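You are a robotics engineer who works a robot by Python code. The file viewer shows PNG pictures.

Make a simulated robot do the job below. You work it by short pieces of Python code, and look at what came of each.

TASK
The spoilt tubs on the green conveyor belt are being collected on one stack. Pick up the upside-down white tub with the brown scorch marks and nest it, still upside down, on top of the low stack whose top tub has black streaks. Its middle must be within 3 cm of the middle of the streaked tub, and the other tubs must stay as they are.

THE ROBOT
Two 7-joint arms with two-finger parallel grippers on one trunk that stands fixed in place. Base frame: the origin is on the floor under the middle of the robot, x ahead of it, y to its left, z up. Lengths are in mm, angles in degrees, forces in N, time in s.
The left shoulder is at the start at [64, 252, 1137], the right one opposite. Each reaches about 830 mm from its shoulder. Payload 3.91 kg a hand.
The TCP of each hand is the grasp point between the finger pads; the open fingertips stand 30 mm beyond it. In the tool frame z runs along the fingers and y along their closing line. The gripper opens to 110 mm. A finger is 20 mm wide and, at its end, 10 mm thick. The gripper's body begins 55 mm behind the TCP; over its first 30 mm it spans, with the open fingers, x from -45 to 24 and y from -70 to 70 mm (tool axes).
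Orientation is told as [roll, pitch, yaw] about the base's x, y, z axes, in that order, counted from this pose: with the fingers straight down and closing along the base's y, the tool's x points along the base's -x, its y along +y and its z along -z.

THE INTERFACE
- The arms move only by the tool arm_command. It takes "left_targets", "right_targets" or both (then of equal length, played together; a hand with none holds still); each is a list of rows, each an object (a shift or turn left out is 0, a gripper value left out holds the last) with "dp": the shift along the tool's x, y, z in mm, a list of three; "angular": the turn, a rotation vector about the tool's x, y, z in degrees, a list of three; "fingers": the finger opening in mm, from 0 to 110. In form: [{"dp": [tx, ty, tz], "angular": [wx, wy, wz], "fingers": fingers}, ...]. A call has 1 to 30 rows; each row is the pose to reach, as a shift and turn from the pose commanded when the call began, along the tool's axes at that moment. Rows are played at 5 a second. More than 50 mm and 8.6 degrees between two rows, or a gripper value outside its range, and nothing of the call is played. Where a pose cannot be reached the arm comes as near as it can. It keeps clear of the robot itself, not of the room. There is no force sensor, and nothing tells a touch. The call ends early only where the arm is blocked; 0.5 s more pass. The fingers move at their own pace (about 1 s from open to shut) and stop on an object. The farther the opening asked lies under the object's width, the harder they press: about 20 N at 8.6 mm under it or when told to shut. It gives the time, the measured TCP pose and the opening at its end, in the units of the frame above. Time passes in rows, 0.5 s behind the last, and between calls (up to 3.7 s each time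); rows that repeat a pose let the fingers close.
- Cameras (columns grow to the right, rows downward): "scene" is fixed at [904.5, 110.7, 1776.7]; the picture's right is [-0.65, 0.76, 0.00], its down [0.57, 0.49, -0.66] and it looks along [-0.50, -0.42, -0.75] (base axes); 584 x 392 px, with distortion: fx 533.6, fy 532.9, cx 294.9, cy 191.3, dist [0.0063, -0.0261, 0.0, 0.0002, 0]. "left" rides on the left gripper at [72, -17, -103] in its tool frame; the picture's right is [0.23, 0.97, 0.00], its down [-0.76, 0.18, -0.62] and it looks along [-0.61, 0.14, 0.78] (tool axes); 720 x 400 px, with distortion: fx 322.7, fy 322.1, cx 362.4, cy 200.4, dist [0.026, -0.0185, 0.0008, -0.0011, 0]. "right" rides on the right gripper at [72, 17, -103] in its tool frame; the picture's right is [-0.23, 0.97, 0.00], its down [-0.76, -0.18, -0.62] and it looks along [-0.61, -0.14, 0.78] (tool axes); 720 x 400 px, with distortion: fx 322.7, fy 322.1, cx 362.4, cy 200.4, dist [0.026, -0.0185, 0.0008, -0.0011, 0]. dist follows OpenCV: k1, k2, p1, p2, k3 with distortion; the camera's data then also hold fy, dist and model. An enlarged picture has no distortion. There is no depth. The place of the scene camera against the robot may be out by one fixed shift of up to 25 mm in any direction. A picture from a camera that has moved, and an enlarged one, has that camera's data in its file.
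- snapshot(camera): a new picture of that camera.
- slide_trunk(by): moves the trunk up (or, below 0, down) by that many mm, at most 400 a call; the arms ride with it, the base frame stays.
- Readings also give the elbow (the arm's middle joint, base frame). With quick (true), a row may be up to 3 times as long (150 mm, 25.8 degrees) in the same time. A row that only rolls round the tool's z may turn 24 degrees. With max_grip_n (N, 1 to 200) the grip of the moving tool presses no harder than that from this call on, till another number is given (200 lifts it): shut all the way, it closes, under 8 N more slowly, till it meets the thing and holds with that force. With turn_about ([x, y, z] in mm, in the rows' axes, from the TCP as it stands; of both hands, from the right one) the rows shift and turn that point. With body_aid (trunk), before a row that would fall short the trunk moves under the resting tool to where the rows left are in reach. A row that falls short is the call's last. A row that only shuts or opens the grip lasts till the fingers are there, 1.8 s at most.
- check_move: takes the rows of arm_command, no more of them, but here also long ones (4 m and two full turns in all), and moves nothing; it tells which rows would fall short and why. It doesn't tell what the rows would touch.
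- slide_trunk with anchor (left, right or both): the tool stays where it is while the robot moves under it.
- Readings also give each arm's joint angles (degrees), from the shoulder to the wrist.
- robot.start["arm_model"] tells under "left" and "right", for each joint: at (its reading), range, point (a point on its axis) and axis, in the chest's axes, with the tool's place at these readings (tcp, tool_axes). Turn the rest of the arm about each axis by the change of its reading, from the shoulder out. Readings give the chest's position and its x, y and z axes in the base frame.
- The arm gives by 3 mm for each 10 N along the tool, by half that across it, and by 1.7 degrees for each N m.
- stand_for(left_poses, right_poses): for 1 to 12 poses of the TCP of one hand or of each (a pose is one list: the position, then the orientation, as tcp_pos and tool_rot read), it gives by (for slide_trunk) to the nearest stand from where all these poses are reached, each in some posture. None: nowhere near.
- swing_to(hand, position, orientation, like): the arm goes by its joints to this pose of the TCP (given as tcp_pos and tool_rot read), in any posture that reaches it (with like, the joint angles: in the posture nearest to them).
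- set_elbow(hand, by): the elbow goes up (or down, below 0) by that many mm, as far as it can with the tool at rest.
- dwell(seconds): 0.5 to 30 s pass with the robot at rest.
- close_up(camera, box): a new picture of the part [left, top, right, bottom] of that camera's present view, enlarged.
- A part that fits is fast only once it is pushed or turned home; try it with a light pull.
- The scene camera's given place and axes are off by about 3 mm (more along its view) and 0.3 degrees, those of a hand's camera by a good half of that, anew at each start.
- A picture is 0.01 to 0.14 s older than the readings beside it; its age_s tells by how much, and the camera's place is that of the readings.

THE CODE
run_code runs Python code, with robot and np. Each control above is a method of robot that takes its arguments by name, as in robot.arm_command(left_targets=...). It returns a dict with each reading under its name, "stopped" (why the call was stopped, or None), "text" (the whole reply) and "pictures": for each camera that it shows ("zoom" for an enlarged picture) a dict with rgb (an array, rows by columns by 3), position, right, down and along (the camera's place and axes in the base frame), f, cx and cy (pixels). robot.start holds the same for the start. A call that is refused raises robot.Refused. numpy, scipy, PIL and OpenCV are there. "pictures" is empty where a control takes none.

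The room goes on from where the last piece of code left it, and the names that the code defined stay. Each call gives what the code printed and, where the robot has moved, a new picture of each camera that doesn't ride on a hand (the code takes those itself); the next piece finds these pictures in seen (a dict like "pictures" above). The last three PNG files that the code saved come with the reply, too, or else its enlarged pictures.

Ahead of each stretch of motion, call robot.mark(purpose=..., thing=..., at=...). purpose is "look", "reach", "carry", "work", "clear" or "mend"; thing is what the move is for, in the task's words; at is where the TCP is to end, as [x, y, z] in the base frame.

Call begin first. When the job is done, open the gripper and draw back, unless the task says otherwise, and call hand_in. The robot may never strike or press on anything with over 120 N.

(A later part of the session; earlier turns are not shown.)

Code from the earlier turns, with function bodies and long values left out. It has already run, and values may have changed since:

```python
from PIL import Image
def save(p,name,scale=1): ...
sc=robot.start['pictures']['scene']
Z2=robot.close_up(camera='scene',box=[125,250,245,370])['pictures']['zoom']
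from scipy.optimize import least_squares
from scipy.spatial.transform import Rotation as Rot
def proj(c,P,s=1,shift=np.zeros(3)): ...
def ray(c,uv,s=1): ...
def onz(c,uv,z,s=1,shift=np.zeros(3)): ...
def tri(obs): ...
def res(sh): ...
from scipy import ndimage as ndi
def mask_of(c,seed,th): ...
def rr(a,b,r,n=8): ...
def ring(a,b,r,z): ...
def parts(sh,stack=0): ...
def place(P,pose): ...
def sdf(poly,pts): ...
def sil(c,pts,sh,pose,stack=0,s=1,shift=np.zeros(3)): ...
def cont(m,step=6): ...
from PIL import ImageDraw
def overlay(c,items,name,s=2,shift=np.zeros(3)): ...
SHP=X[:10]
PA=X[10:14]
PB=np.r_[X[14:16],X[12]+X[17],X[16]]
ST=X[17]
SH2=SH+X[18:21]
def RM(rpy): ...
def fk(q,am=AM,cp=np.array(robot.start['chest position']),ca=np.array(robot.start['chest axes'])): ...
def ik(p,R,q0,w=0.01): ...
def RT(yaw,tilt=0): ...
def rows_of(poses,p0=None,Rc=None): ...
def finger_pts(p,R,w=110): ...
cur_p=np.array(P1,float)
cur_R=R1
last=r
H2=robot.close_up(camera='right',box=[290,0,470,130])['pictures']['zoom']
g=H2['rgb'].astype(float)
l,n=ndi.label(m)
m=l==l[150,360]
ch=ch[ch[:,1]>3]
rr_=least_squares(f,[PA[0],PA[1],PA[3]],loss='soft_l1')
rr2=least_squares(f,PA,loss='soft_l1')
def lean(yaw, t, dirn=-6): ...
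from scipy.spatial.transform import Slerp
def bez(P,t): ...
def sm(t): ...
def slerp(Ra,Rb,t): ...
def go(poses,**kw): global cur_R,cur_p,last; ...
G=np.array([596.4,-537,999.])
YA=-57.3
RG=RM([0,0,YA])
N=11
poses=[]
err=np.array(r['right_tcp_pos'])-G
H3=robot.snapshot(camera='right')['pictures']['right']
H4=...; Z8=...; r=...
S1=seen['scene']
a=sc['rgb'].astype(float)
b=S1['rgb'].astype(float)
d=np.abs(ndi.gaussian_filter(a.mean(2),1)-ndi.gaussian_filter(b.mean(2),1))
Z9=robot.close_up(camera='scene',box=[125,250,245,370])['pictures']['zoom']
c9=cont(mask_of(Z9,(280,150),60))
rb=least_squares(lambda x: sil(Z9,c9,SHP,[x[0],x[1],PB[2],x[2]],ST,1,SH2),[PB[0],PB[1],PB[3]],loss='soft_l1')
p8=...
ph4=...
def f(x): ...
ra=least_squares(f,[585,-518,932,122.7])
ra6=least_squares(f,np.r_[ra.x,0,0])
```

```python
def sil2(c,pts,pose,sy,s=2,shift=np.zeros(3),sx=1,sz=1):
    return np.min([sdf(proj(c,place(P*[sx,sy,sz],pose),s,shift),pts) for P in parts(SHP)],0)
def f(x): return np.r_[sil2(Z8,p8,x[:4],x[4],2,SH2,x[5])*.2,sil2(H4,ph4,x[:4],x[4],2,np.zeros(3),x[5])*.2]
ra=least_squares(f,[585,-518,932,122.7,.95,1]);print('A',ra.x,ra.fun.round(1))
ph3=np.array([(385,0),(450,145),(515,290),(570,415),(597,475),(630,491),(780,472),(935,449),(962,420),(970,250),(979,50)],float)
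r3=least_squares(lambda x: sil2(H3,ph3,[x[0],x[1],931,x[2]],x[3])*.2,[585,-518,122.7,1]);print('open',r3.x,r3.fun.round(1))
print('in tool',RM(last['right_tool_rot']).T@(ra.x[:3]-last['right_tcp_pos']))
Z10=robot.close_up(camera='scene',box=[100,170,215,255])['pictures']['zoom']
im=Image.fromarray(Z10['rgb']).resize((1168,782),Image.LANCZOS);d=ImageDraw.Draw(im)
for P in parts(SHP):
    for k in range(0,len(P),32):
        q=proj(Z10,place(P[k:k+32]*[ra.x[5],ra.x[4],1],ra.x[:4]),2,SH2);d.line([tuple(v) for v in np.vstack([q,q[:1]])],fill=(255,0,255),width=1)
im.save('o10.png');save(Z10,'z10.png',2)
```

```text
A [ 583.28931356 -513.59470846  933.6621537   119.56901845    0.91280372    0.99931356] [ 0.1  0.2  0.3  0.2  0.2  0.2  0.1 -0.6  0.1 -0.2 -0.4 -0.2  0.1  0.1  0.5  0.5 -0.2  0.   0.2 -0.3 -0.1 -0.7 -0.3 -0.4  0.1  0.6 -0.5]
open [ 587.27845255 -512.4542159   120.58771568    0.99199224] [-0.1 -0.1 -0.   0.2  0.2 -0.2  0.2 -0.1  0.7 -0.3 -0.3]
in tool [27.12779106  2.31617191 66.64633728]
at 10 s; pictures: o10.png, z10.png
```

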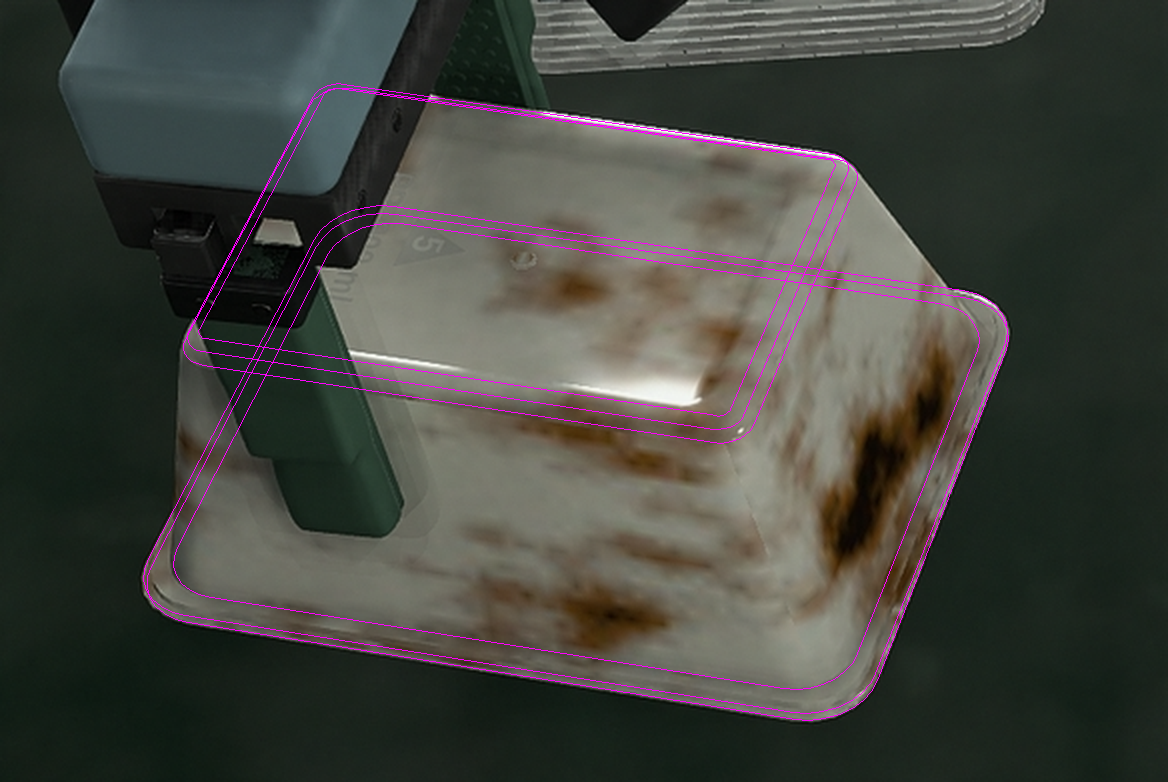

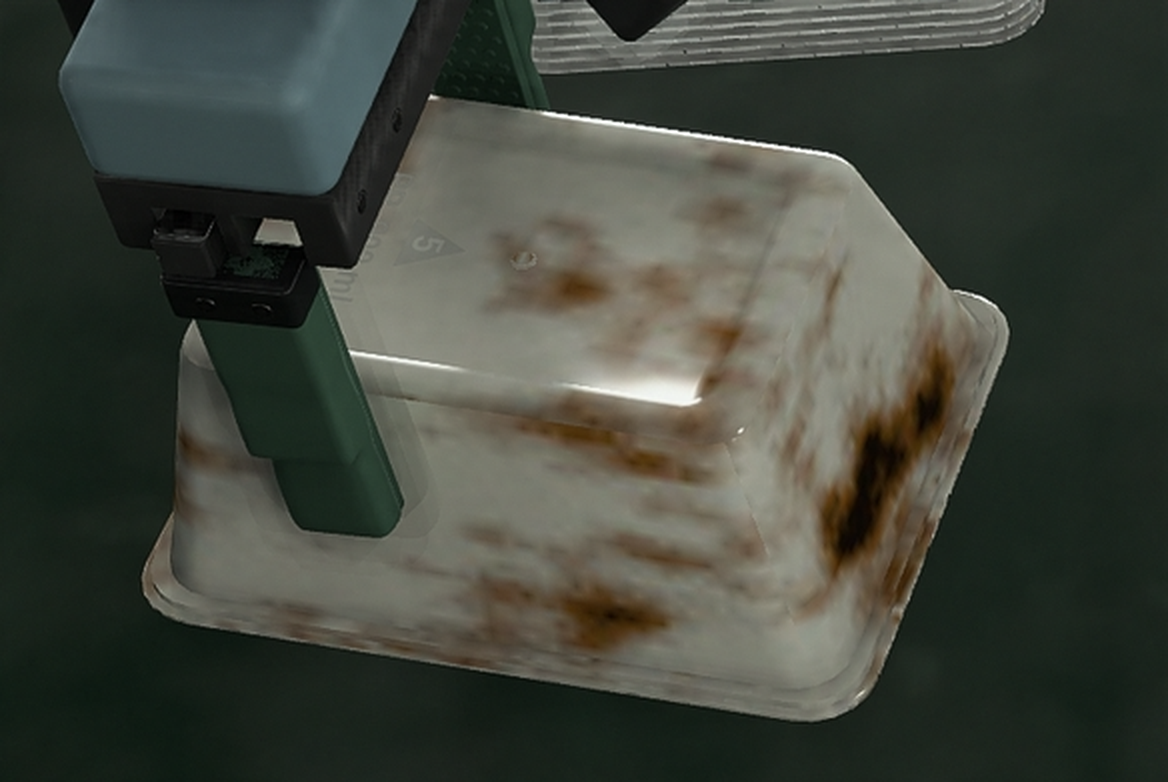

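```python
OFF=np.array([27,1.5,67.])
L1=G+[4,22,92];RL=lean(YA-8,1)
N=7;poses=[]
for i in range(1,N+1):
    t=sm(i/N)
    poses.append((bez([G,G+[0,0,45],G+[0,2,75],L1],t),slerp(RG,RL,sm((t-.3)/.7)),0))
print(robot.check_move(right_targets=rows_of(poses))['text'])
robot.mark(purpose='carry',thing='upside-down white tub with the brown scorch marks',at=L1.tolist())
r=go(poses,max_grip_n=6)
H5=robot.snapshot(camera='right')['pictures']['right'];save(H5,'h5.png',2)
Z11=robot.close_up(camera='scene',box=[80,140,230,260])['pictures']['zoom'];save(Z11,'z11.png',2)
```

```text
every row is in reach
{'stopped': None, 'time': 12.0, 'right_tcp_pos': [601.0, -516.1, 1091.0], 'right_tool_rot': [0.7, -0.4, -65.2], 'right_grip_width': 91.2, 'right_joint angles': [130.9, 47.4, -88.3, 45.9, -91.6, 104.6, -116.3], 'chest position': [45.2, 1.6, 1145.9]}
at 12 s; pictures: scene, h5.png, z11.png
```

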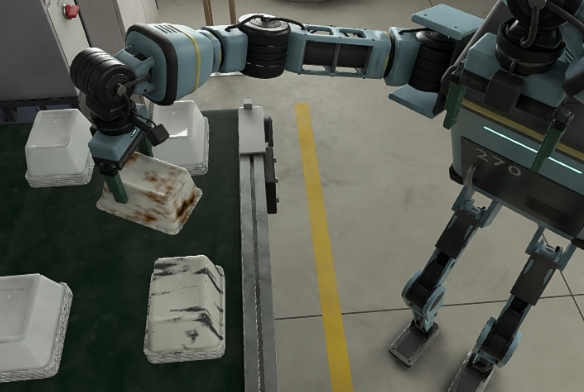

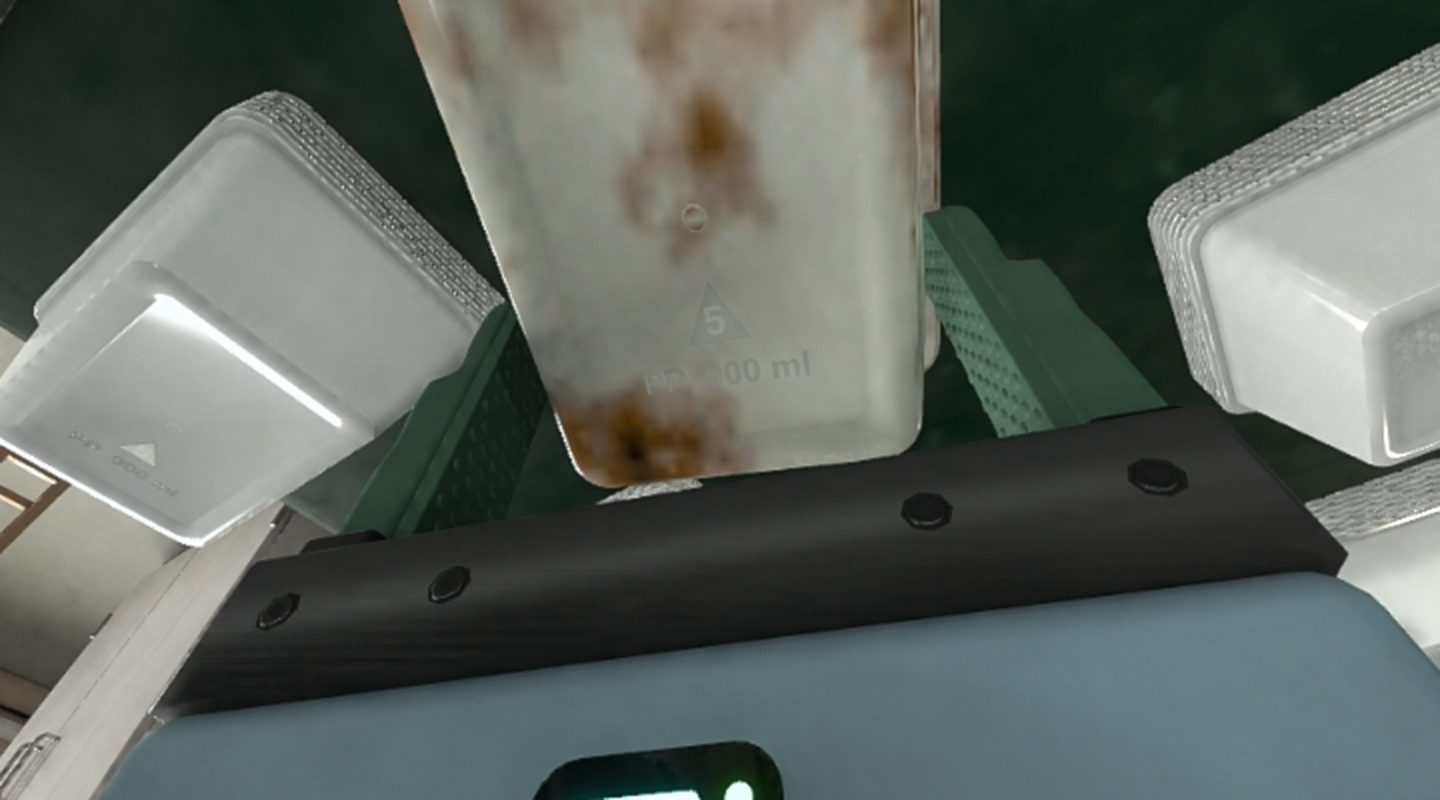

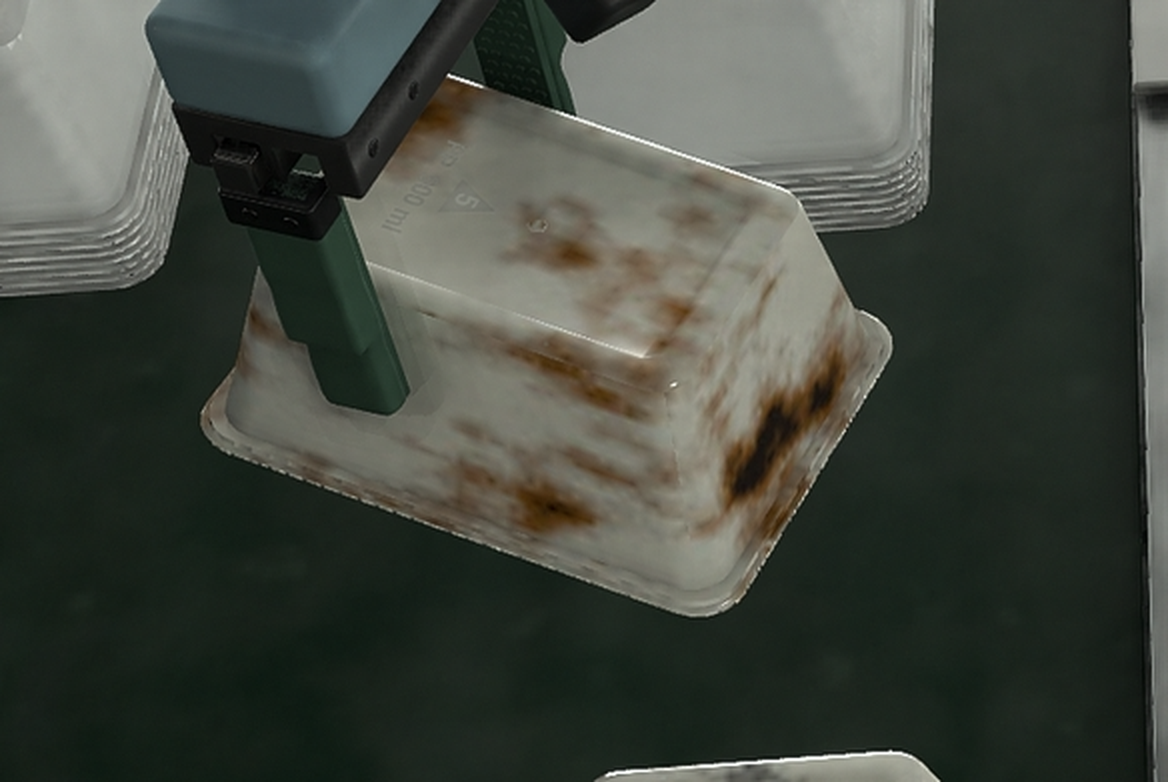

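```python
p11=np.array([(455,76),(600,123),(780,185),(825,255),(870,313),(891,345),(820,463),(742,595),(700,616),(550,566),(400,514),(235,457),(201,422),(222,385),(245,325)],float)
ph5=np.array([(399,0),(450,135),(505,280),(556,410),(580,470),(610,488),(750,474),(895,455),(921,425),(939,340),(940,100)],float)
def fit_held(zs,ps,hc,ph,x0,mark_s=None,mark_h=None):
    def f(x):
        e=[sil2(zs,ps,x[:6],x[6],2,SH2)*.25,sil2(hc,ph,x[:6],x[6],2)*.2]
        c=place(np.array([[0,0,SHP[9]-1.5]]),x[:6])
        if mark_s is not None: e.append((proj(zs,c,2,SH2)[0]-mark_s)*.1)
        if mark_h is not None: e.append((proj(hc,c,2)[0]-mark_h)*.1)
        return np.concatenate(e)
    r=least_squares(f,x0);print(r.x.round(2),r.fun.round(1));return r.x
xa=fit_held(Z11,p11,H5,ph5,[590,-490,1022,114,0,0,.93],(538,226),(694,218))
def tubR(x): return (Rot.from_euler('z',x[3],degrees=True)*Rot.from_euler('xy',x[4:6],degrees=True)).as_matrix()
Rt=RM(last['right_tool_rot']);pt=np.array(last['right_tcp_pos'])
OFF=Rt.T@(xa[:3]-pt);REL=Rt.T@tubR(xa);print(OFF,REL.round(3))
print('lowest',place(parts(SHP)[0],xa[:6])[:,2].min())
```

```text
[ 594.03 -494.83 1020.24  111.8    -1.82    6.86    0.92] [ 0.8  1.2  1.  -0.  -0.  -0.1 -1.1 -0.6 -0.2 -0.5 -0.2  0.1  0.7  0.1  0.5 -0.5 -0.3 -0.2 -0.3 -0.5 -1.3 -0.8 -1.2  0.3 -0.3  0.2 -0.2 -0.4 -0.1
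  0.4]
[22.72874846  1.73469847 70.63166646] [[ 0.992  0.049  0.114]
 [ 0.051 -0.999 -0.013]
 [ 0.113  0.019 -0.993]]
lowest 1009.2026768507623
at 12 s; pictures: none, as the robot has not moved
```

```python
def tool_for(c,Rtub):
    R=Rtub@REL.T;return np.array(c)-R@OFF,R
RB=Rot.from_euler('z',45.2,degrees=True).as_matrix()
c0=cur_p+cur_R@OFF;Rt0=cur_R@REL
c1=np.array([686,-313.5,1050.])
N=13;poses=[]
for i in range(1,N+1):
    t=sm(i/N)
    c=bez([c0,c0+[0,12,50],[630,-410,1066],c1+[-8,-20,10],c1],t)
    yaw0=Rot.from_matrix(Rt0).as_euler('ZYX',degrees=True)
    u=1-sm(t/.45)
    Rtub=Rot.from_euler('ZYX',[yaw0[0]+(45.2-yaw0[0])*(0.5*t+0.5*i/N),yaw0[1]*u,yaw0[2]*u],degrees=True).as_matrix()
    p,R=tool_for(c,Rtub);poses.append((p,R,0))
    rim=parts(SHP)[0]@Rtub.T+c
    top=place(ring(59,42,6,68),PB)
    dmin=np.min(np.linalg.norm(rim[:,None,:2]-top[None,:,:2],axis=2))
    print(c.round(0),p.round(0),'lowest',rim[:,2].min().round(0),'gap',dmin.round(0),'reach',np.linalg.norm(p-R[:,2]*190+[0,0,3]-[63,-251,1137]).round(0))
pf,Rf=tool_for([686,-313.5,963],RB)
chk=robot.check_move(right_targets=rows_of(poses+[(pf,Rf)]))['text'];print(chk)
if 'every row' in chk:
    robot.mark(purpose='carry',thing='upside-down white tub with the brown scorch marks',at=poses[-1][0].tolist())
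    r=go(poses)
    H6=robot.snapshot(camera='right')['pictures']['right'];save(H6,'h6.png',2)
    Z12=robot.close_up(camera='scene',box=[100,210,270,375])['pictures']['zoom'];save(Z12,'z12.png',2)
```

```text
[ 594. -493. 1023.] [ 599. -514. 1094.] lowest 1012.0 gap 48.0 reach 613.0
[ 595. -489. 1032.] [ 599. -512. 1102.] lowest 1021.0 gap 42.0 reach 614.0
[ 597. -481. 1042.] [ 600. -505. 1112.] lowest 1033.0 gap 31.0 reach 618.0
[ 604. -467. 1051.] [ 605. -494. 1120.] lowest 1045.0 gap 15.0 reach 624.0
[ 614. -447. 1058.] [ 613. -476. 1126.] lowest 1056.0 gap 0.0 reach 629.0
[ 627. -422. 1061.] [ 623. -452. 1129.] lowest 1061.0 gap 25.0 reach 630.0
[ 642. -394. 1062.] [ 635. -424. 1129.] lowest 1062.0 gap 17.0 reach 630.0
[ 656. -368. 1060.] [ 646. -397. 1128.] lowest 1060.0 gap 20.0 reach 630.0
[ 669. -346. 1058.] [ 656. -374. 1125.] lowest 1058.0 gap 0.0 reach 630.0
[ 678. -330. 1055.] [ 662. -356. 1123.] lowest 1055.0 gap 11.0 reach 629.0
[ 683. -320. 1052.] [ 665. -345. 1120.] lowest 1052.0 gap 18.0 reach 627.0
[ 685. -315. 1051.] [ 666. -338. 1118.] lowest 1051.0 gap 21.0 reach 625.0
[ 686. -314. 1050.] [ 665. -336. 1118.] lowest 1050.0 gap 23.0 reach 623.0
every row is in reach
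{'stopped': None, 'time': 14.9, 'right_tcp_pos': [664.1, -334.7, 1118.8], 'right_tool_rot': [-0.6, 6.6, -131.8], 'right_grip_width': 91.2, 'right_joint angles': [132.9, 28.9, -89.3, 40.8, -82.7, 101.1, -34.8], 'chest position': [45.9, -0.2, 1143.5]}
at 15 s; pictures: scene, h6.png, z12.png
```

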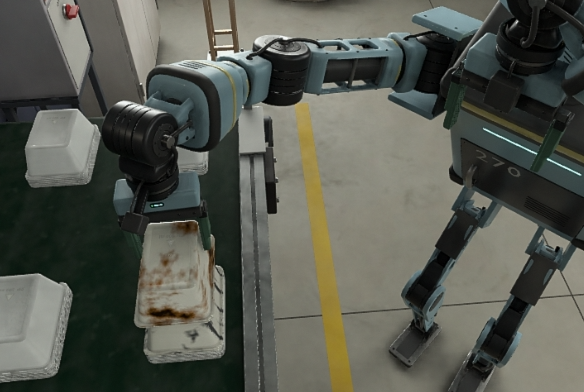

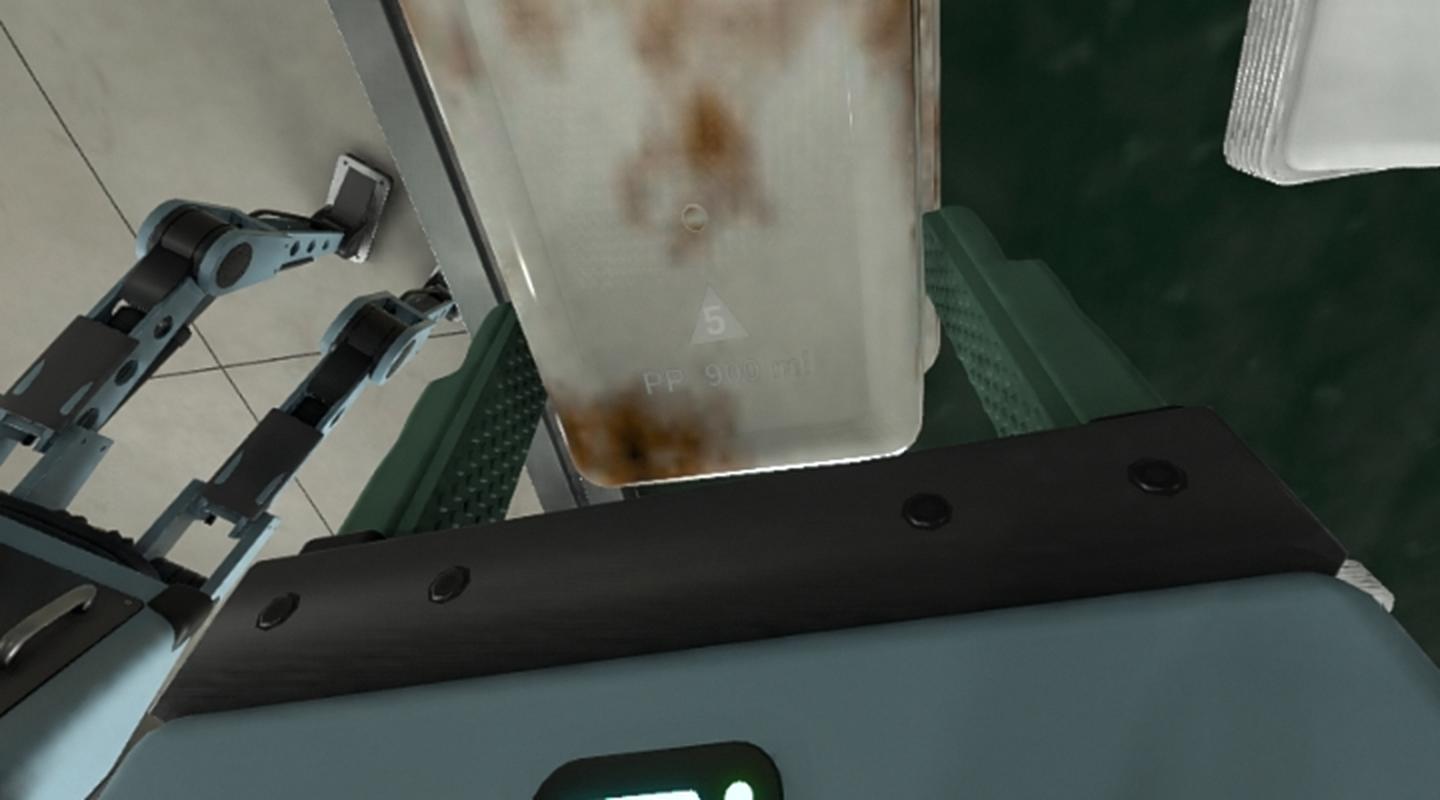

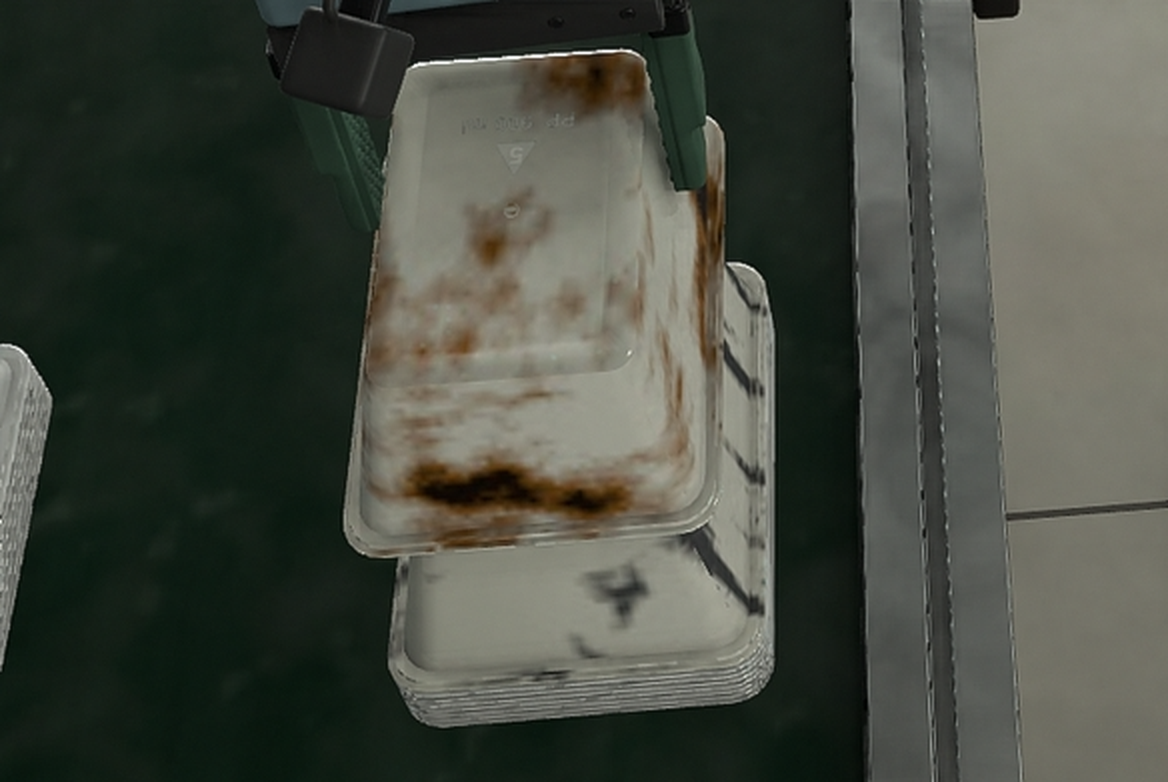

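```python
p12=np.array([(420,63),(520,56),(620,49),(643,57),(405,72),(372,270),(358,400),(343,520),(352,547),(380,557),(530,544),(680,532),(712,517),(720,470),(723,260),(724,140),(714,119)],float)
ph6=np.array([(399,0),(450,135),(505,280),(556,410),(580,470),(610,488),(750,474),(895,455),(921,425),(939,340),(940,100)],float)
xb=fit_held(Z12,p12,H6,ph6,[686,-313,1050,45,0,0,.92],(511,211),(694,218))
xs=least_squares(lambda x: np.r_[sil2(Z12,p12,x[:6],x[6],2,SH2)*.25,(proj(Z12,place(np.array([[0,0,SHP[9]-1.5]]),x[:6]),2,SH2)[0]-(511,211))*.2,(x[2]-1051)*.5],xb).x;print('scene only',xs.round(1))
overlay(Z12,[(SHP,xb[:6],0),(SHP,PB,ST)],'o12.png',2,SH2)
```

```text
[ 684.15 -315.68 1047.56   45.52   -0.2     0.26    0.93] [ 0.6  0.6  0.6  0.8 -0.  -0.1 -0.4 -0.  -0.1 -0.6 -0.8 -0.8 -0.3 -0.7 -0.3 -0.   0.6  0.2  0.2  0.2 -0.  -0.3 -1.6 -1.1 -1.5  0.7 -0.1  0.5 -0.1
 -0.2  0.1  1.2]
scene only [ 684.3 -314.8 1050.3   45.2   -0.4    0.7    0.9]
at 15 s; pictures: o12.png
```

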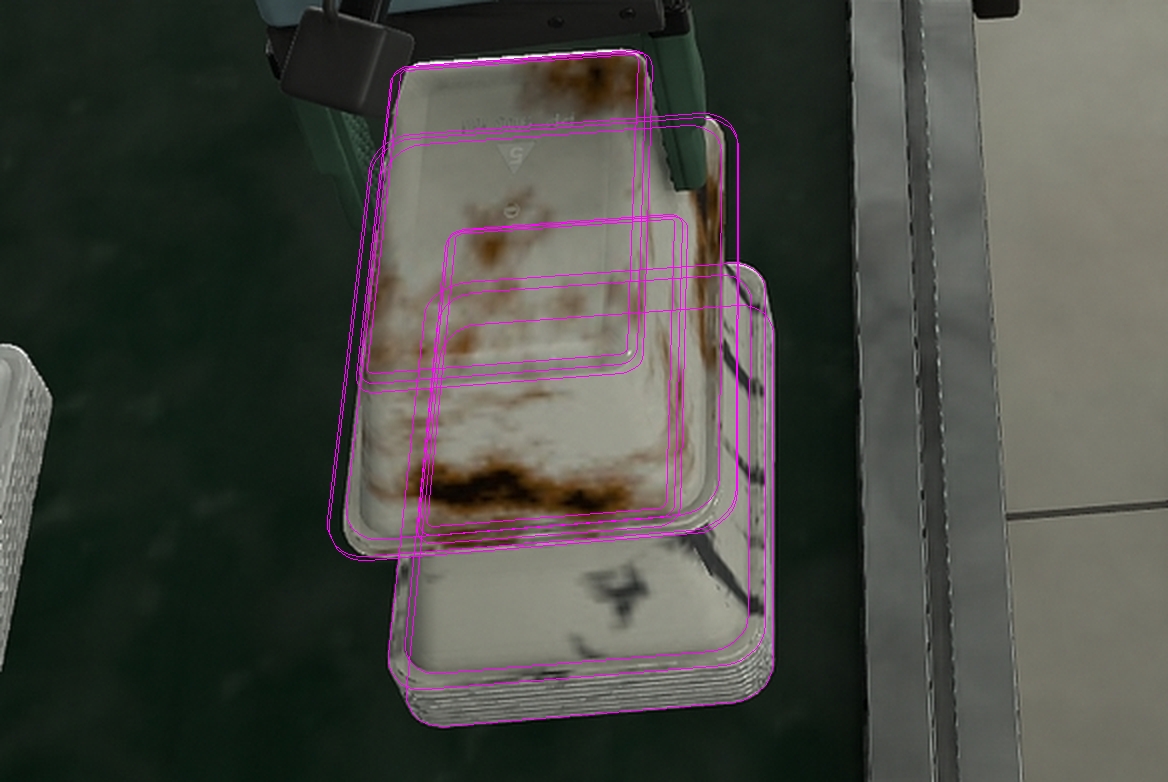

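```python
p0=cur_p.copy();PF=p0+[1.2,1.2,-80.5];RF=cur_R.copy()
N=9;poses=[]
for i in range(1,N+1):
    s=i/N;t=0.6*sm(s)+0.4*(1-(1-s)**2)
    poses.append((np.r_[p0[:2]+(PF-p0)[:2]*min(1,2*t),p0[2]+(PF[2]-p0[2])*t],RF,0))
print(robot.check_move(right_targets=rows_of(poses))['text'])
robot.mark(purpose='carry',thing='upside-down white tub with the brown scorch marks',at=PF.tolist())
r=go(poses)
H7=robot.snapshot(camera='right')['pictures']['right'];save(H7,'h7.png',2)
Z13=robot.close_up(camera='scene',box=[125,240,245,370])['pictures']['zoom'];overlay(Z13,[(SHP,PB,ST)],'z13.png',2,SH2)
```

```text
every row is in reach
{'stopped': None, 'time': 17.4, 'right_tcp_pos': [666.4, -335.1, 1036.8], 'right_tool_rot': [-0.8, 6.5, -132.0], 'right_grip_width': 94.9, 'right_joint angles': [125.4, 33.7, -89.5, 50.3, -83.8, 93.4, -30.7], 'chest position': [45.8, -0.1, 1143.5]}
at 17 s; pictures: scene, h7.png, z13.png
```

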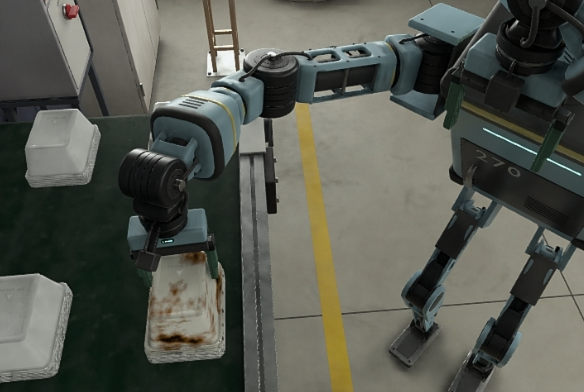

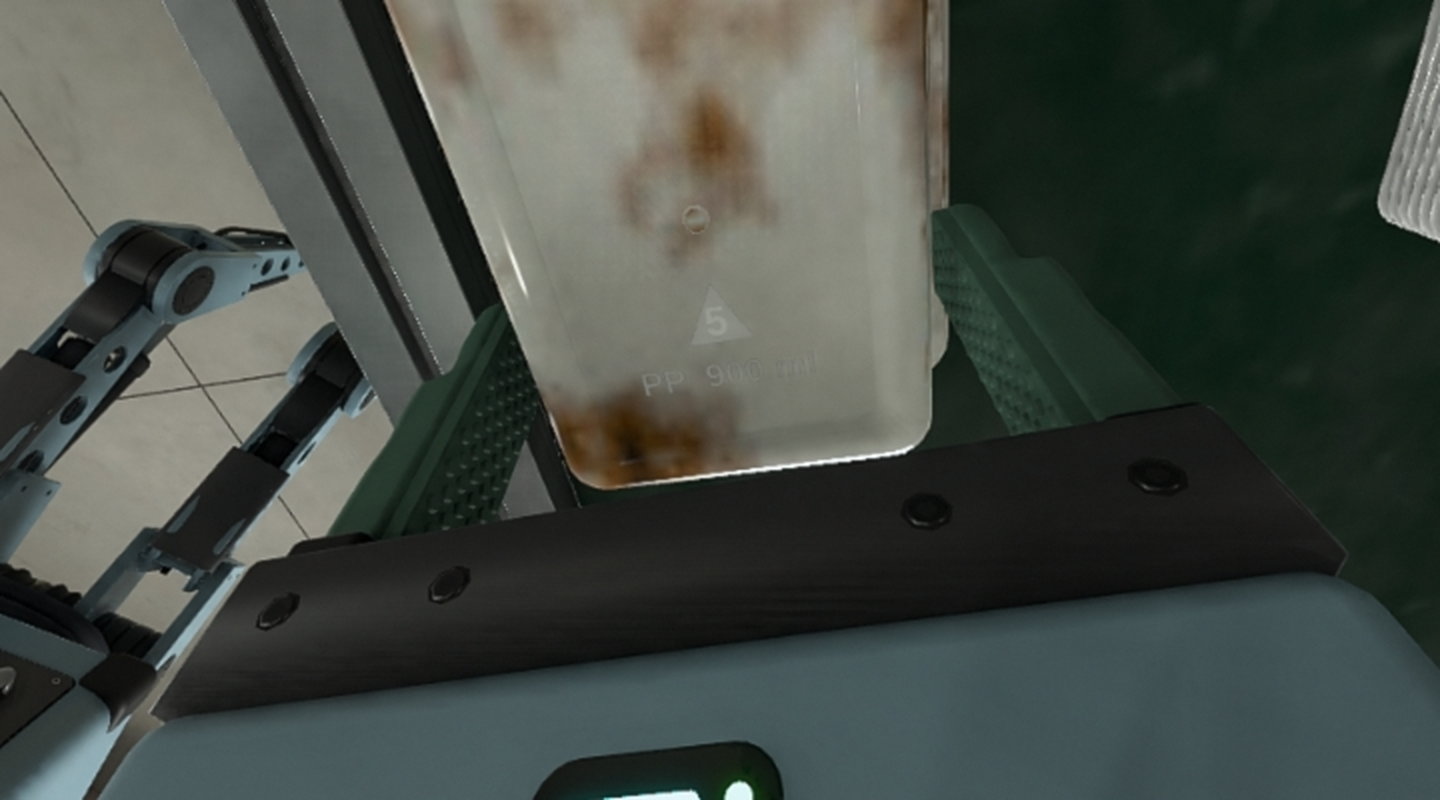

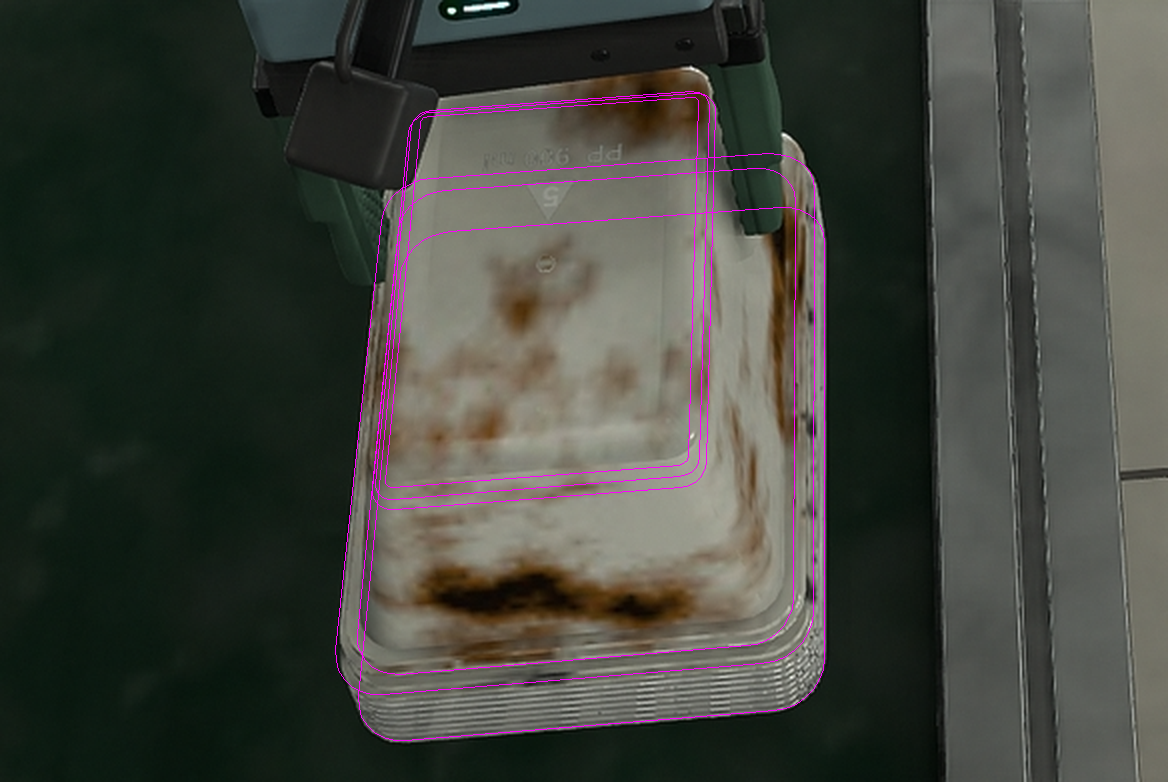

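```python
p0=cur_p.copy();PE=np.array([585,-365,1150.]);RE=cur_R.copy()
poses=[(p0,RE,110)]
N=8
for i in range(1,N+1):
    t=sm(i/N);poses.append((bez([p0,p0+[0,0,65],p0+[-15,-8,100],PE],t),RE,110))
chk=robot.check_move(right_targets=rows_of(poses))['text'];print(chk)
assert 'every row' in chk
robot.mark(purpose='clear',thing='upside-down white tub with the brown scorch marks',at=PE.tolist())
r=go(poses)
Z14=robot.close_up(camera='scene',box=[125,250,245,370])['pictures']['zoom'];save(Z14,'z14.png',2)
Z15=robot.close_up(camera='scene',box=[140,335,240,370])['pictures']['zoom'];save(Z15,'z15.png',2)
H8=robot.snapshot(camera='right')['pictures']['right'];save(H8,'h8.png',2)
```

```text
every row is in reach
{'stopped': None, 'time': 19.8, 'right_tcp_pos': [584.8, -366.1, 1148.1], 'right_tool_rot': [-0.7, 6.6, -132.1], 'right_grip_width': 110.2, 'right_joint angles': [136.2, 46.4, -85.6, 68.7, -80.4, 106.0, -22.8], 'chest position': [45.6, -0.3, 1143.5]}
at 20 s; pictures: scene, z14.png, z15.png, h8.png
```

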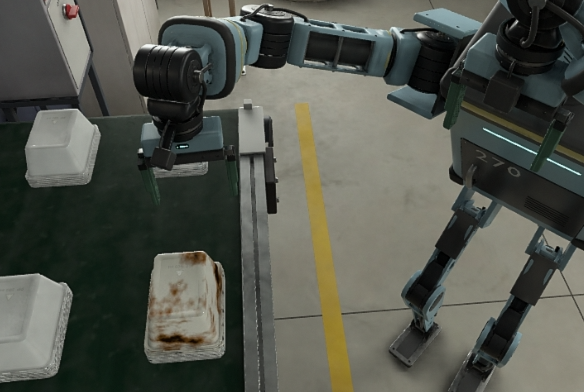

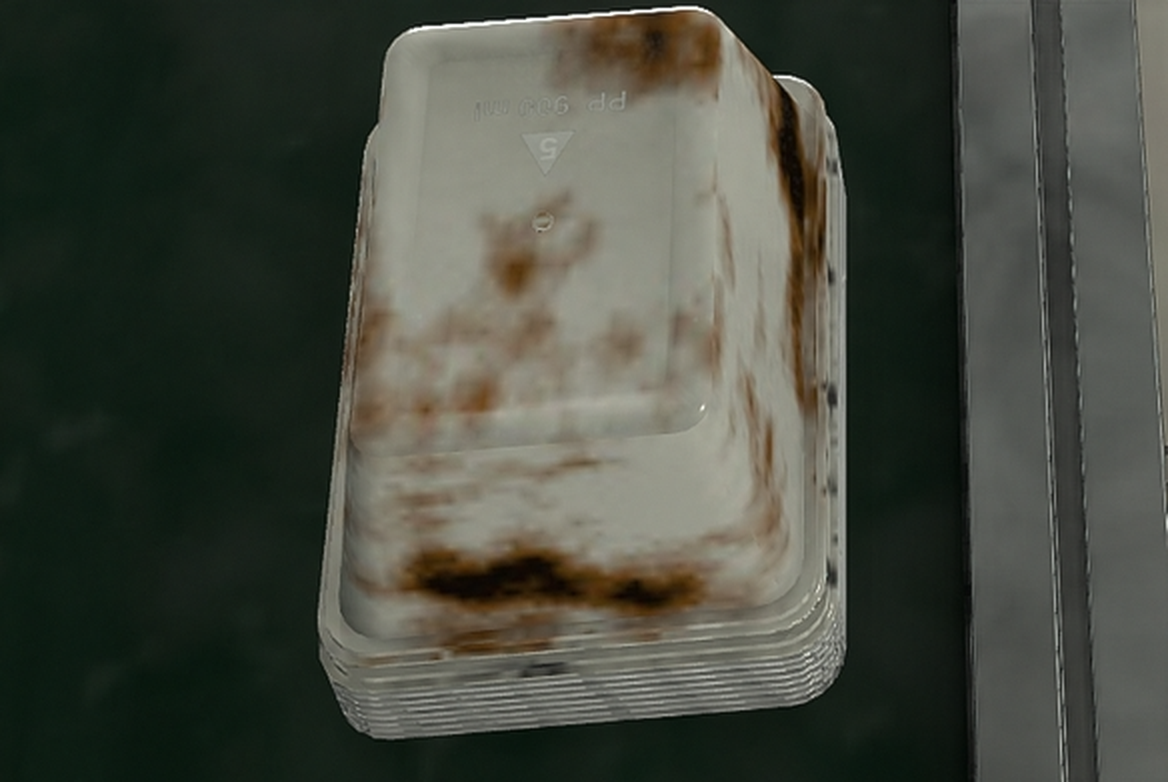

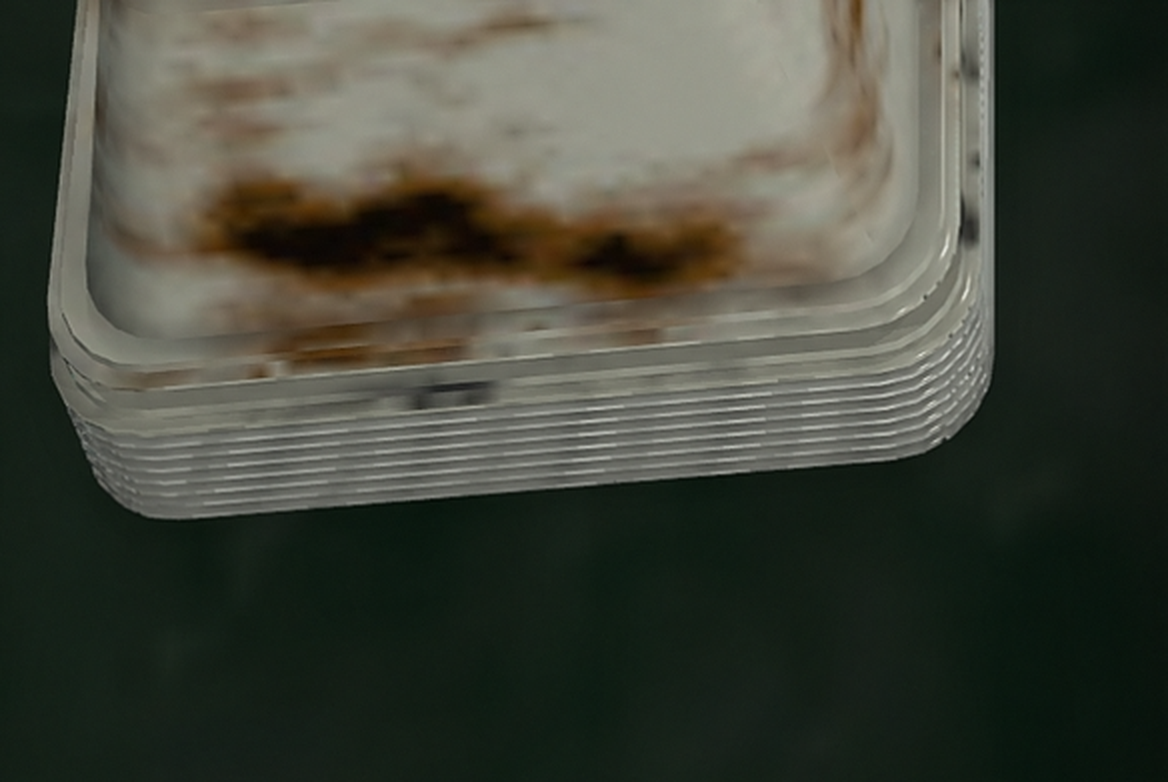

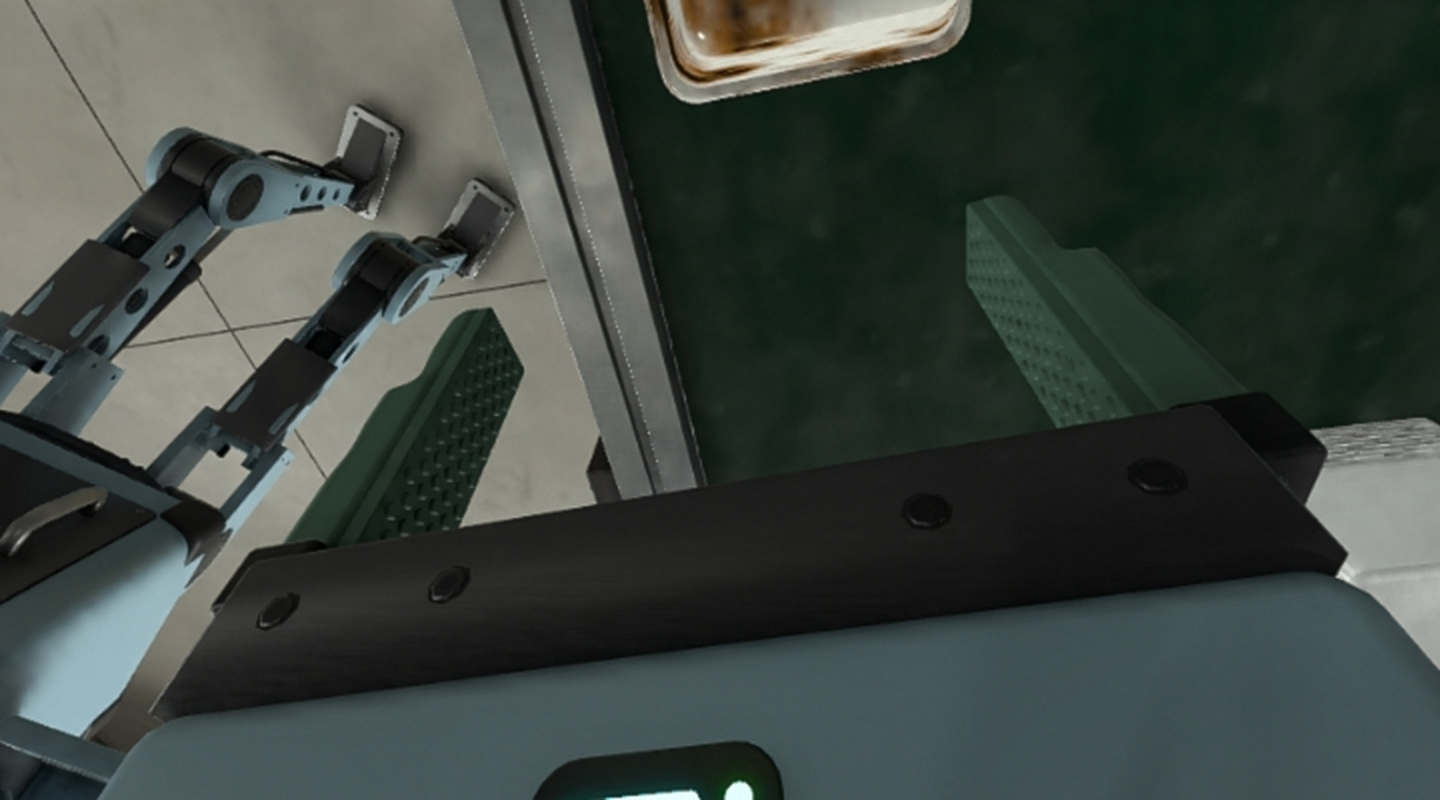

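```python
p14=np.array([(420,28),(560,17),(690,7),(715,16),(750,52),(790,76),(815,88),(392,43),(381,90),(368,142),(345,380),(319,610),(335,648),(380,664),(560,651),(740,635),(800,612),(822,570)],float)
ph8=np.array([(645,0),(657,55),(672,92),(697,103),(800,85),(920,63),(957,45),(971,10)],float)
def f(x): return np.r_[sil2(Z14,p14,x[:6],x[6],2,SH2)*.3,(proj(Z14,place(np.array([[0,0,SHP[9]-1.5]]),x[:6]),2,SH2)[0]-(543,222))*.2,sil2(H8,ph8,x[:6],x[6],2)*.1]
rf=least_squares(f,[686,-313,968,45,0,0,1]);print(rf.x.round(2),rf.fun.round(1));print('streaked',PB.round(1))
def f(x): return np.r_[sil2(Z14,p14,np.r_[PB[:2],x[:4]],x[4],2,SH2)*.3]
rf2=least_squares(f,[968,45,0,0,1]);print(rf2.x.round(2),rf2.fun.round(1))
S2=robot.snapshot(camera='scene')['pictures']['scene']
d=np.abs(ndi.gaussian_filter(sc['rgb'].astype(float).mean(2),1)-ndi.gaussian_filter(S2['rgb'].astype(float).mean(2),1))
Image.fromarray(np.clip(d*4,0,255).astype(np.uint8)).resize((1168,784)).save('diff.png')
Z16=robot.close_up(camera='scene',box=[180,250,240,310])['pictures']['zoom'];save(Z16,'z16.png',2)
```

```text
[ 683.14 -316.58  965.3    45.11    0.9     0.62    0.97] [-0.3 -0.3 -0.3  0.9  0.8 -0.8  0.   0.3  1.6  0.2 -0.5  0.1 -1.2 -0.2  0.6  0.5 -1.2 -0.1 -1.  -0.7  0.1  0.  -0.3 -0.4 -0.2 -0.1 -0.1  0.2]
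streaked [ 686.  -313.5  958.5   45.2]
[971.78  45.4    0.47  -0.2    0.95] [-1.1 -1.1 -0.9  1.5  1.8  0.2  1.8 -0.5  0.9 -0.7 -1.4 -0.6 -2.4 -0.9 -0.  -0.  -0.7  1.4]
at 20 s; pictures: diff.png, z16.png
```

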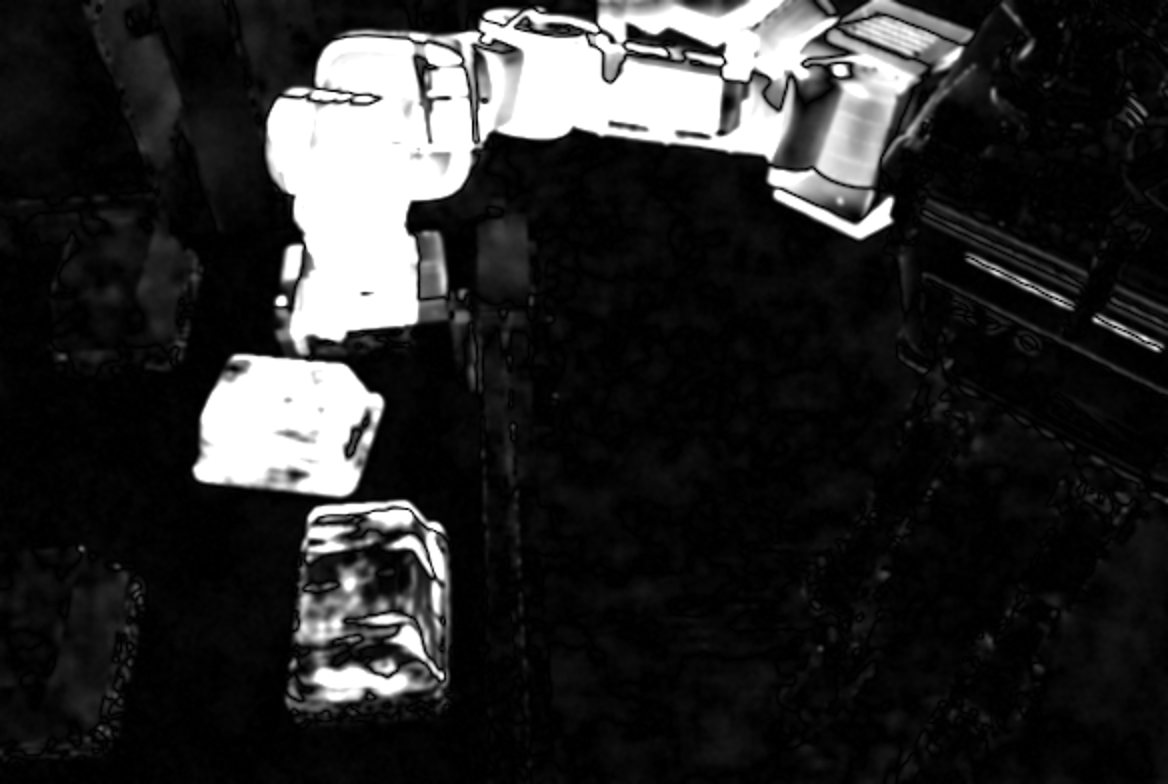

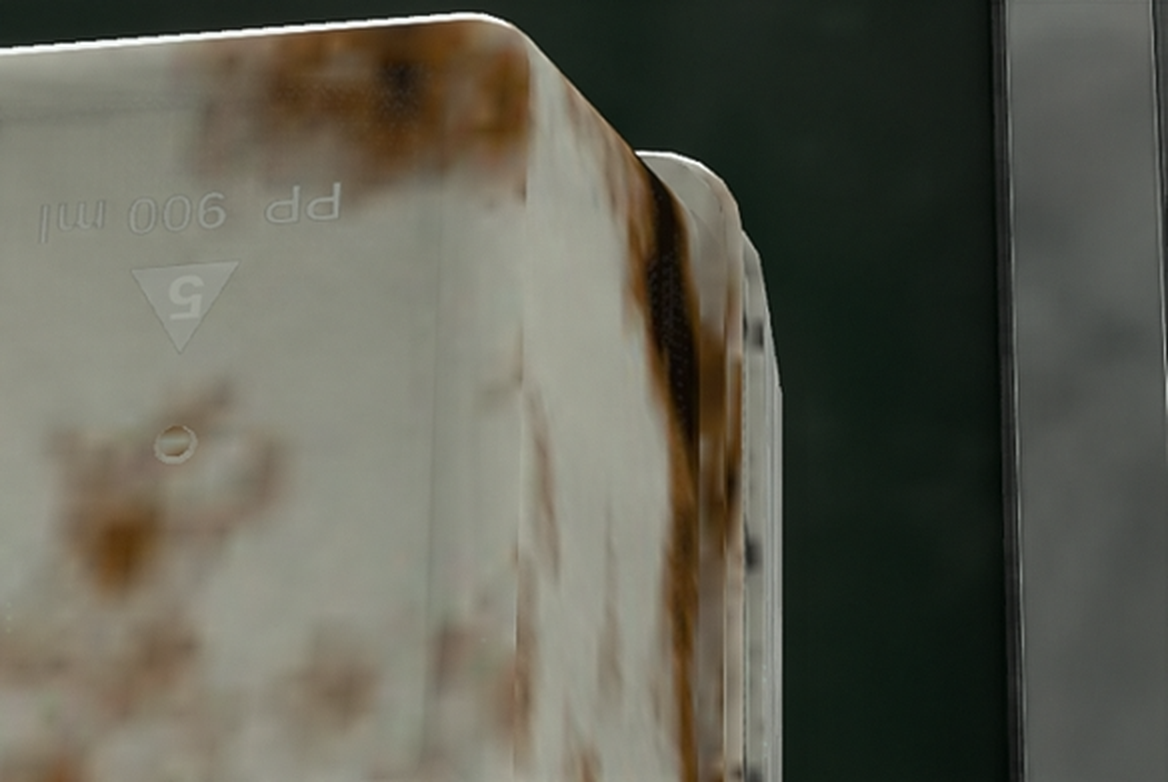

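```python
r=robot.dwell(seconds=2)
Z17=robot.close_up(camera='scene',box=[125,250,245,370])['pictures']['zoom'];save(Z17,'z17.png',2)
Z18=robot.close_up(camera='scene',box=[140,335,240,370])['pictures']['zoom'];save(Z18,'z18.png',2)
for nm,z in [('start',Z2),('placed',Z14),('now',Z17)]:
    g=z['rgb'][...,0].astype(float);m=mask_of(z,(280,150),60)
    print(nm,'top row',np.where(m[:,280])[0][0],'width at row 40',np.where(m[40])[0][[0,-1]],'row 300',np.where(m[300])[0][[0,-1]])
```

```text
start top row 21 width at row 40 [193 379] row 300 [159 422]
placed top row 8 width at row 40 [191 402] row 300 [160 422]
now top row 8 width at row 40 [191 402] row 300 [160 422]
at 22 s; pictures: scene, z17.png, z18.png
```

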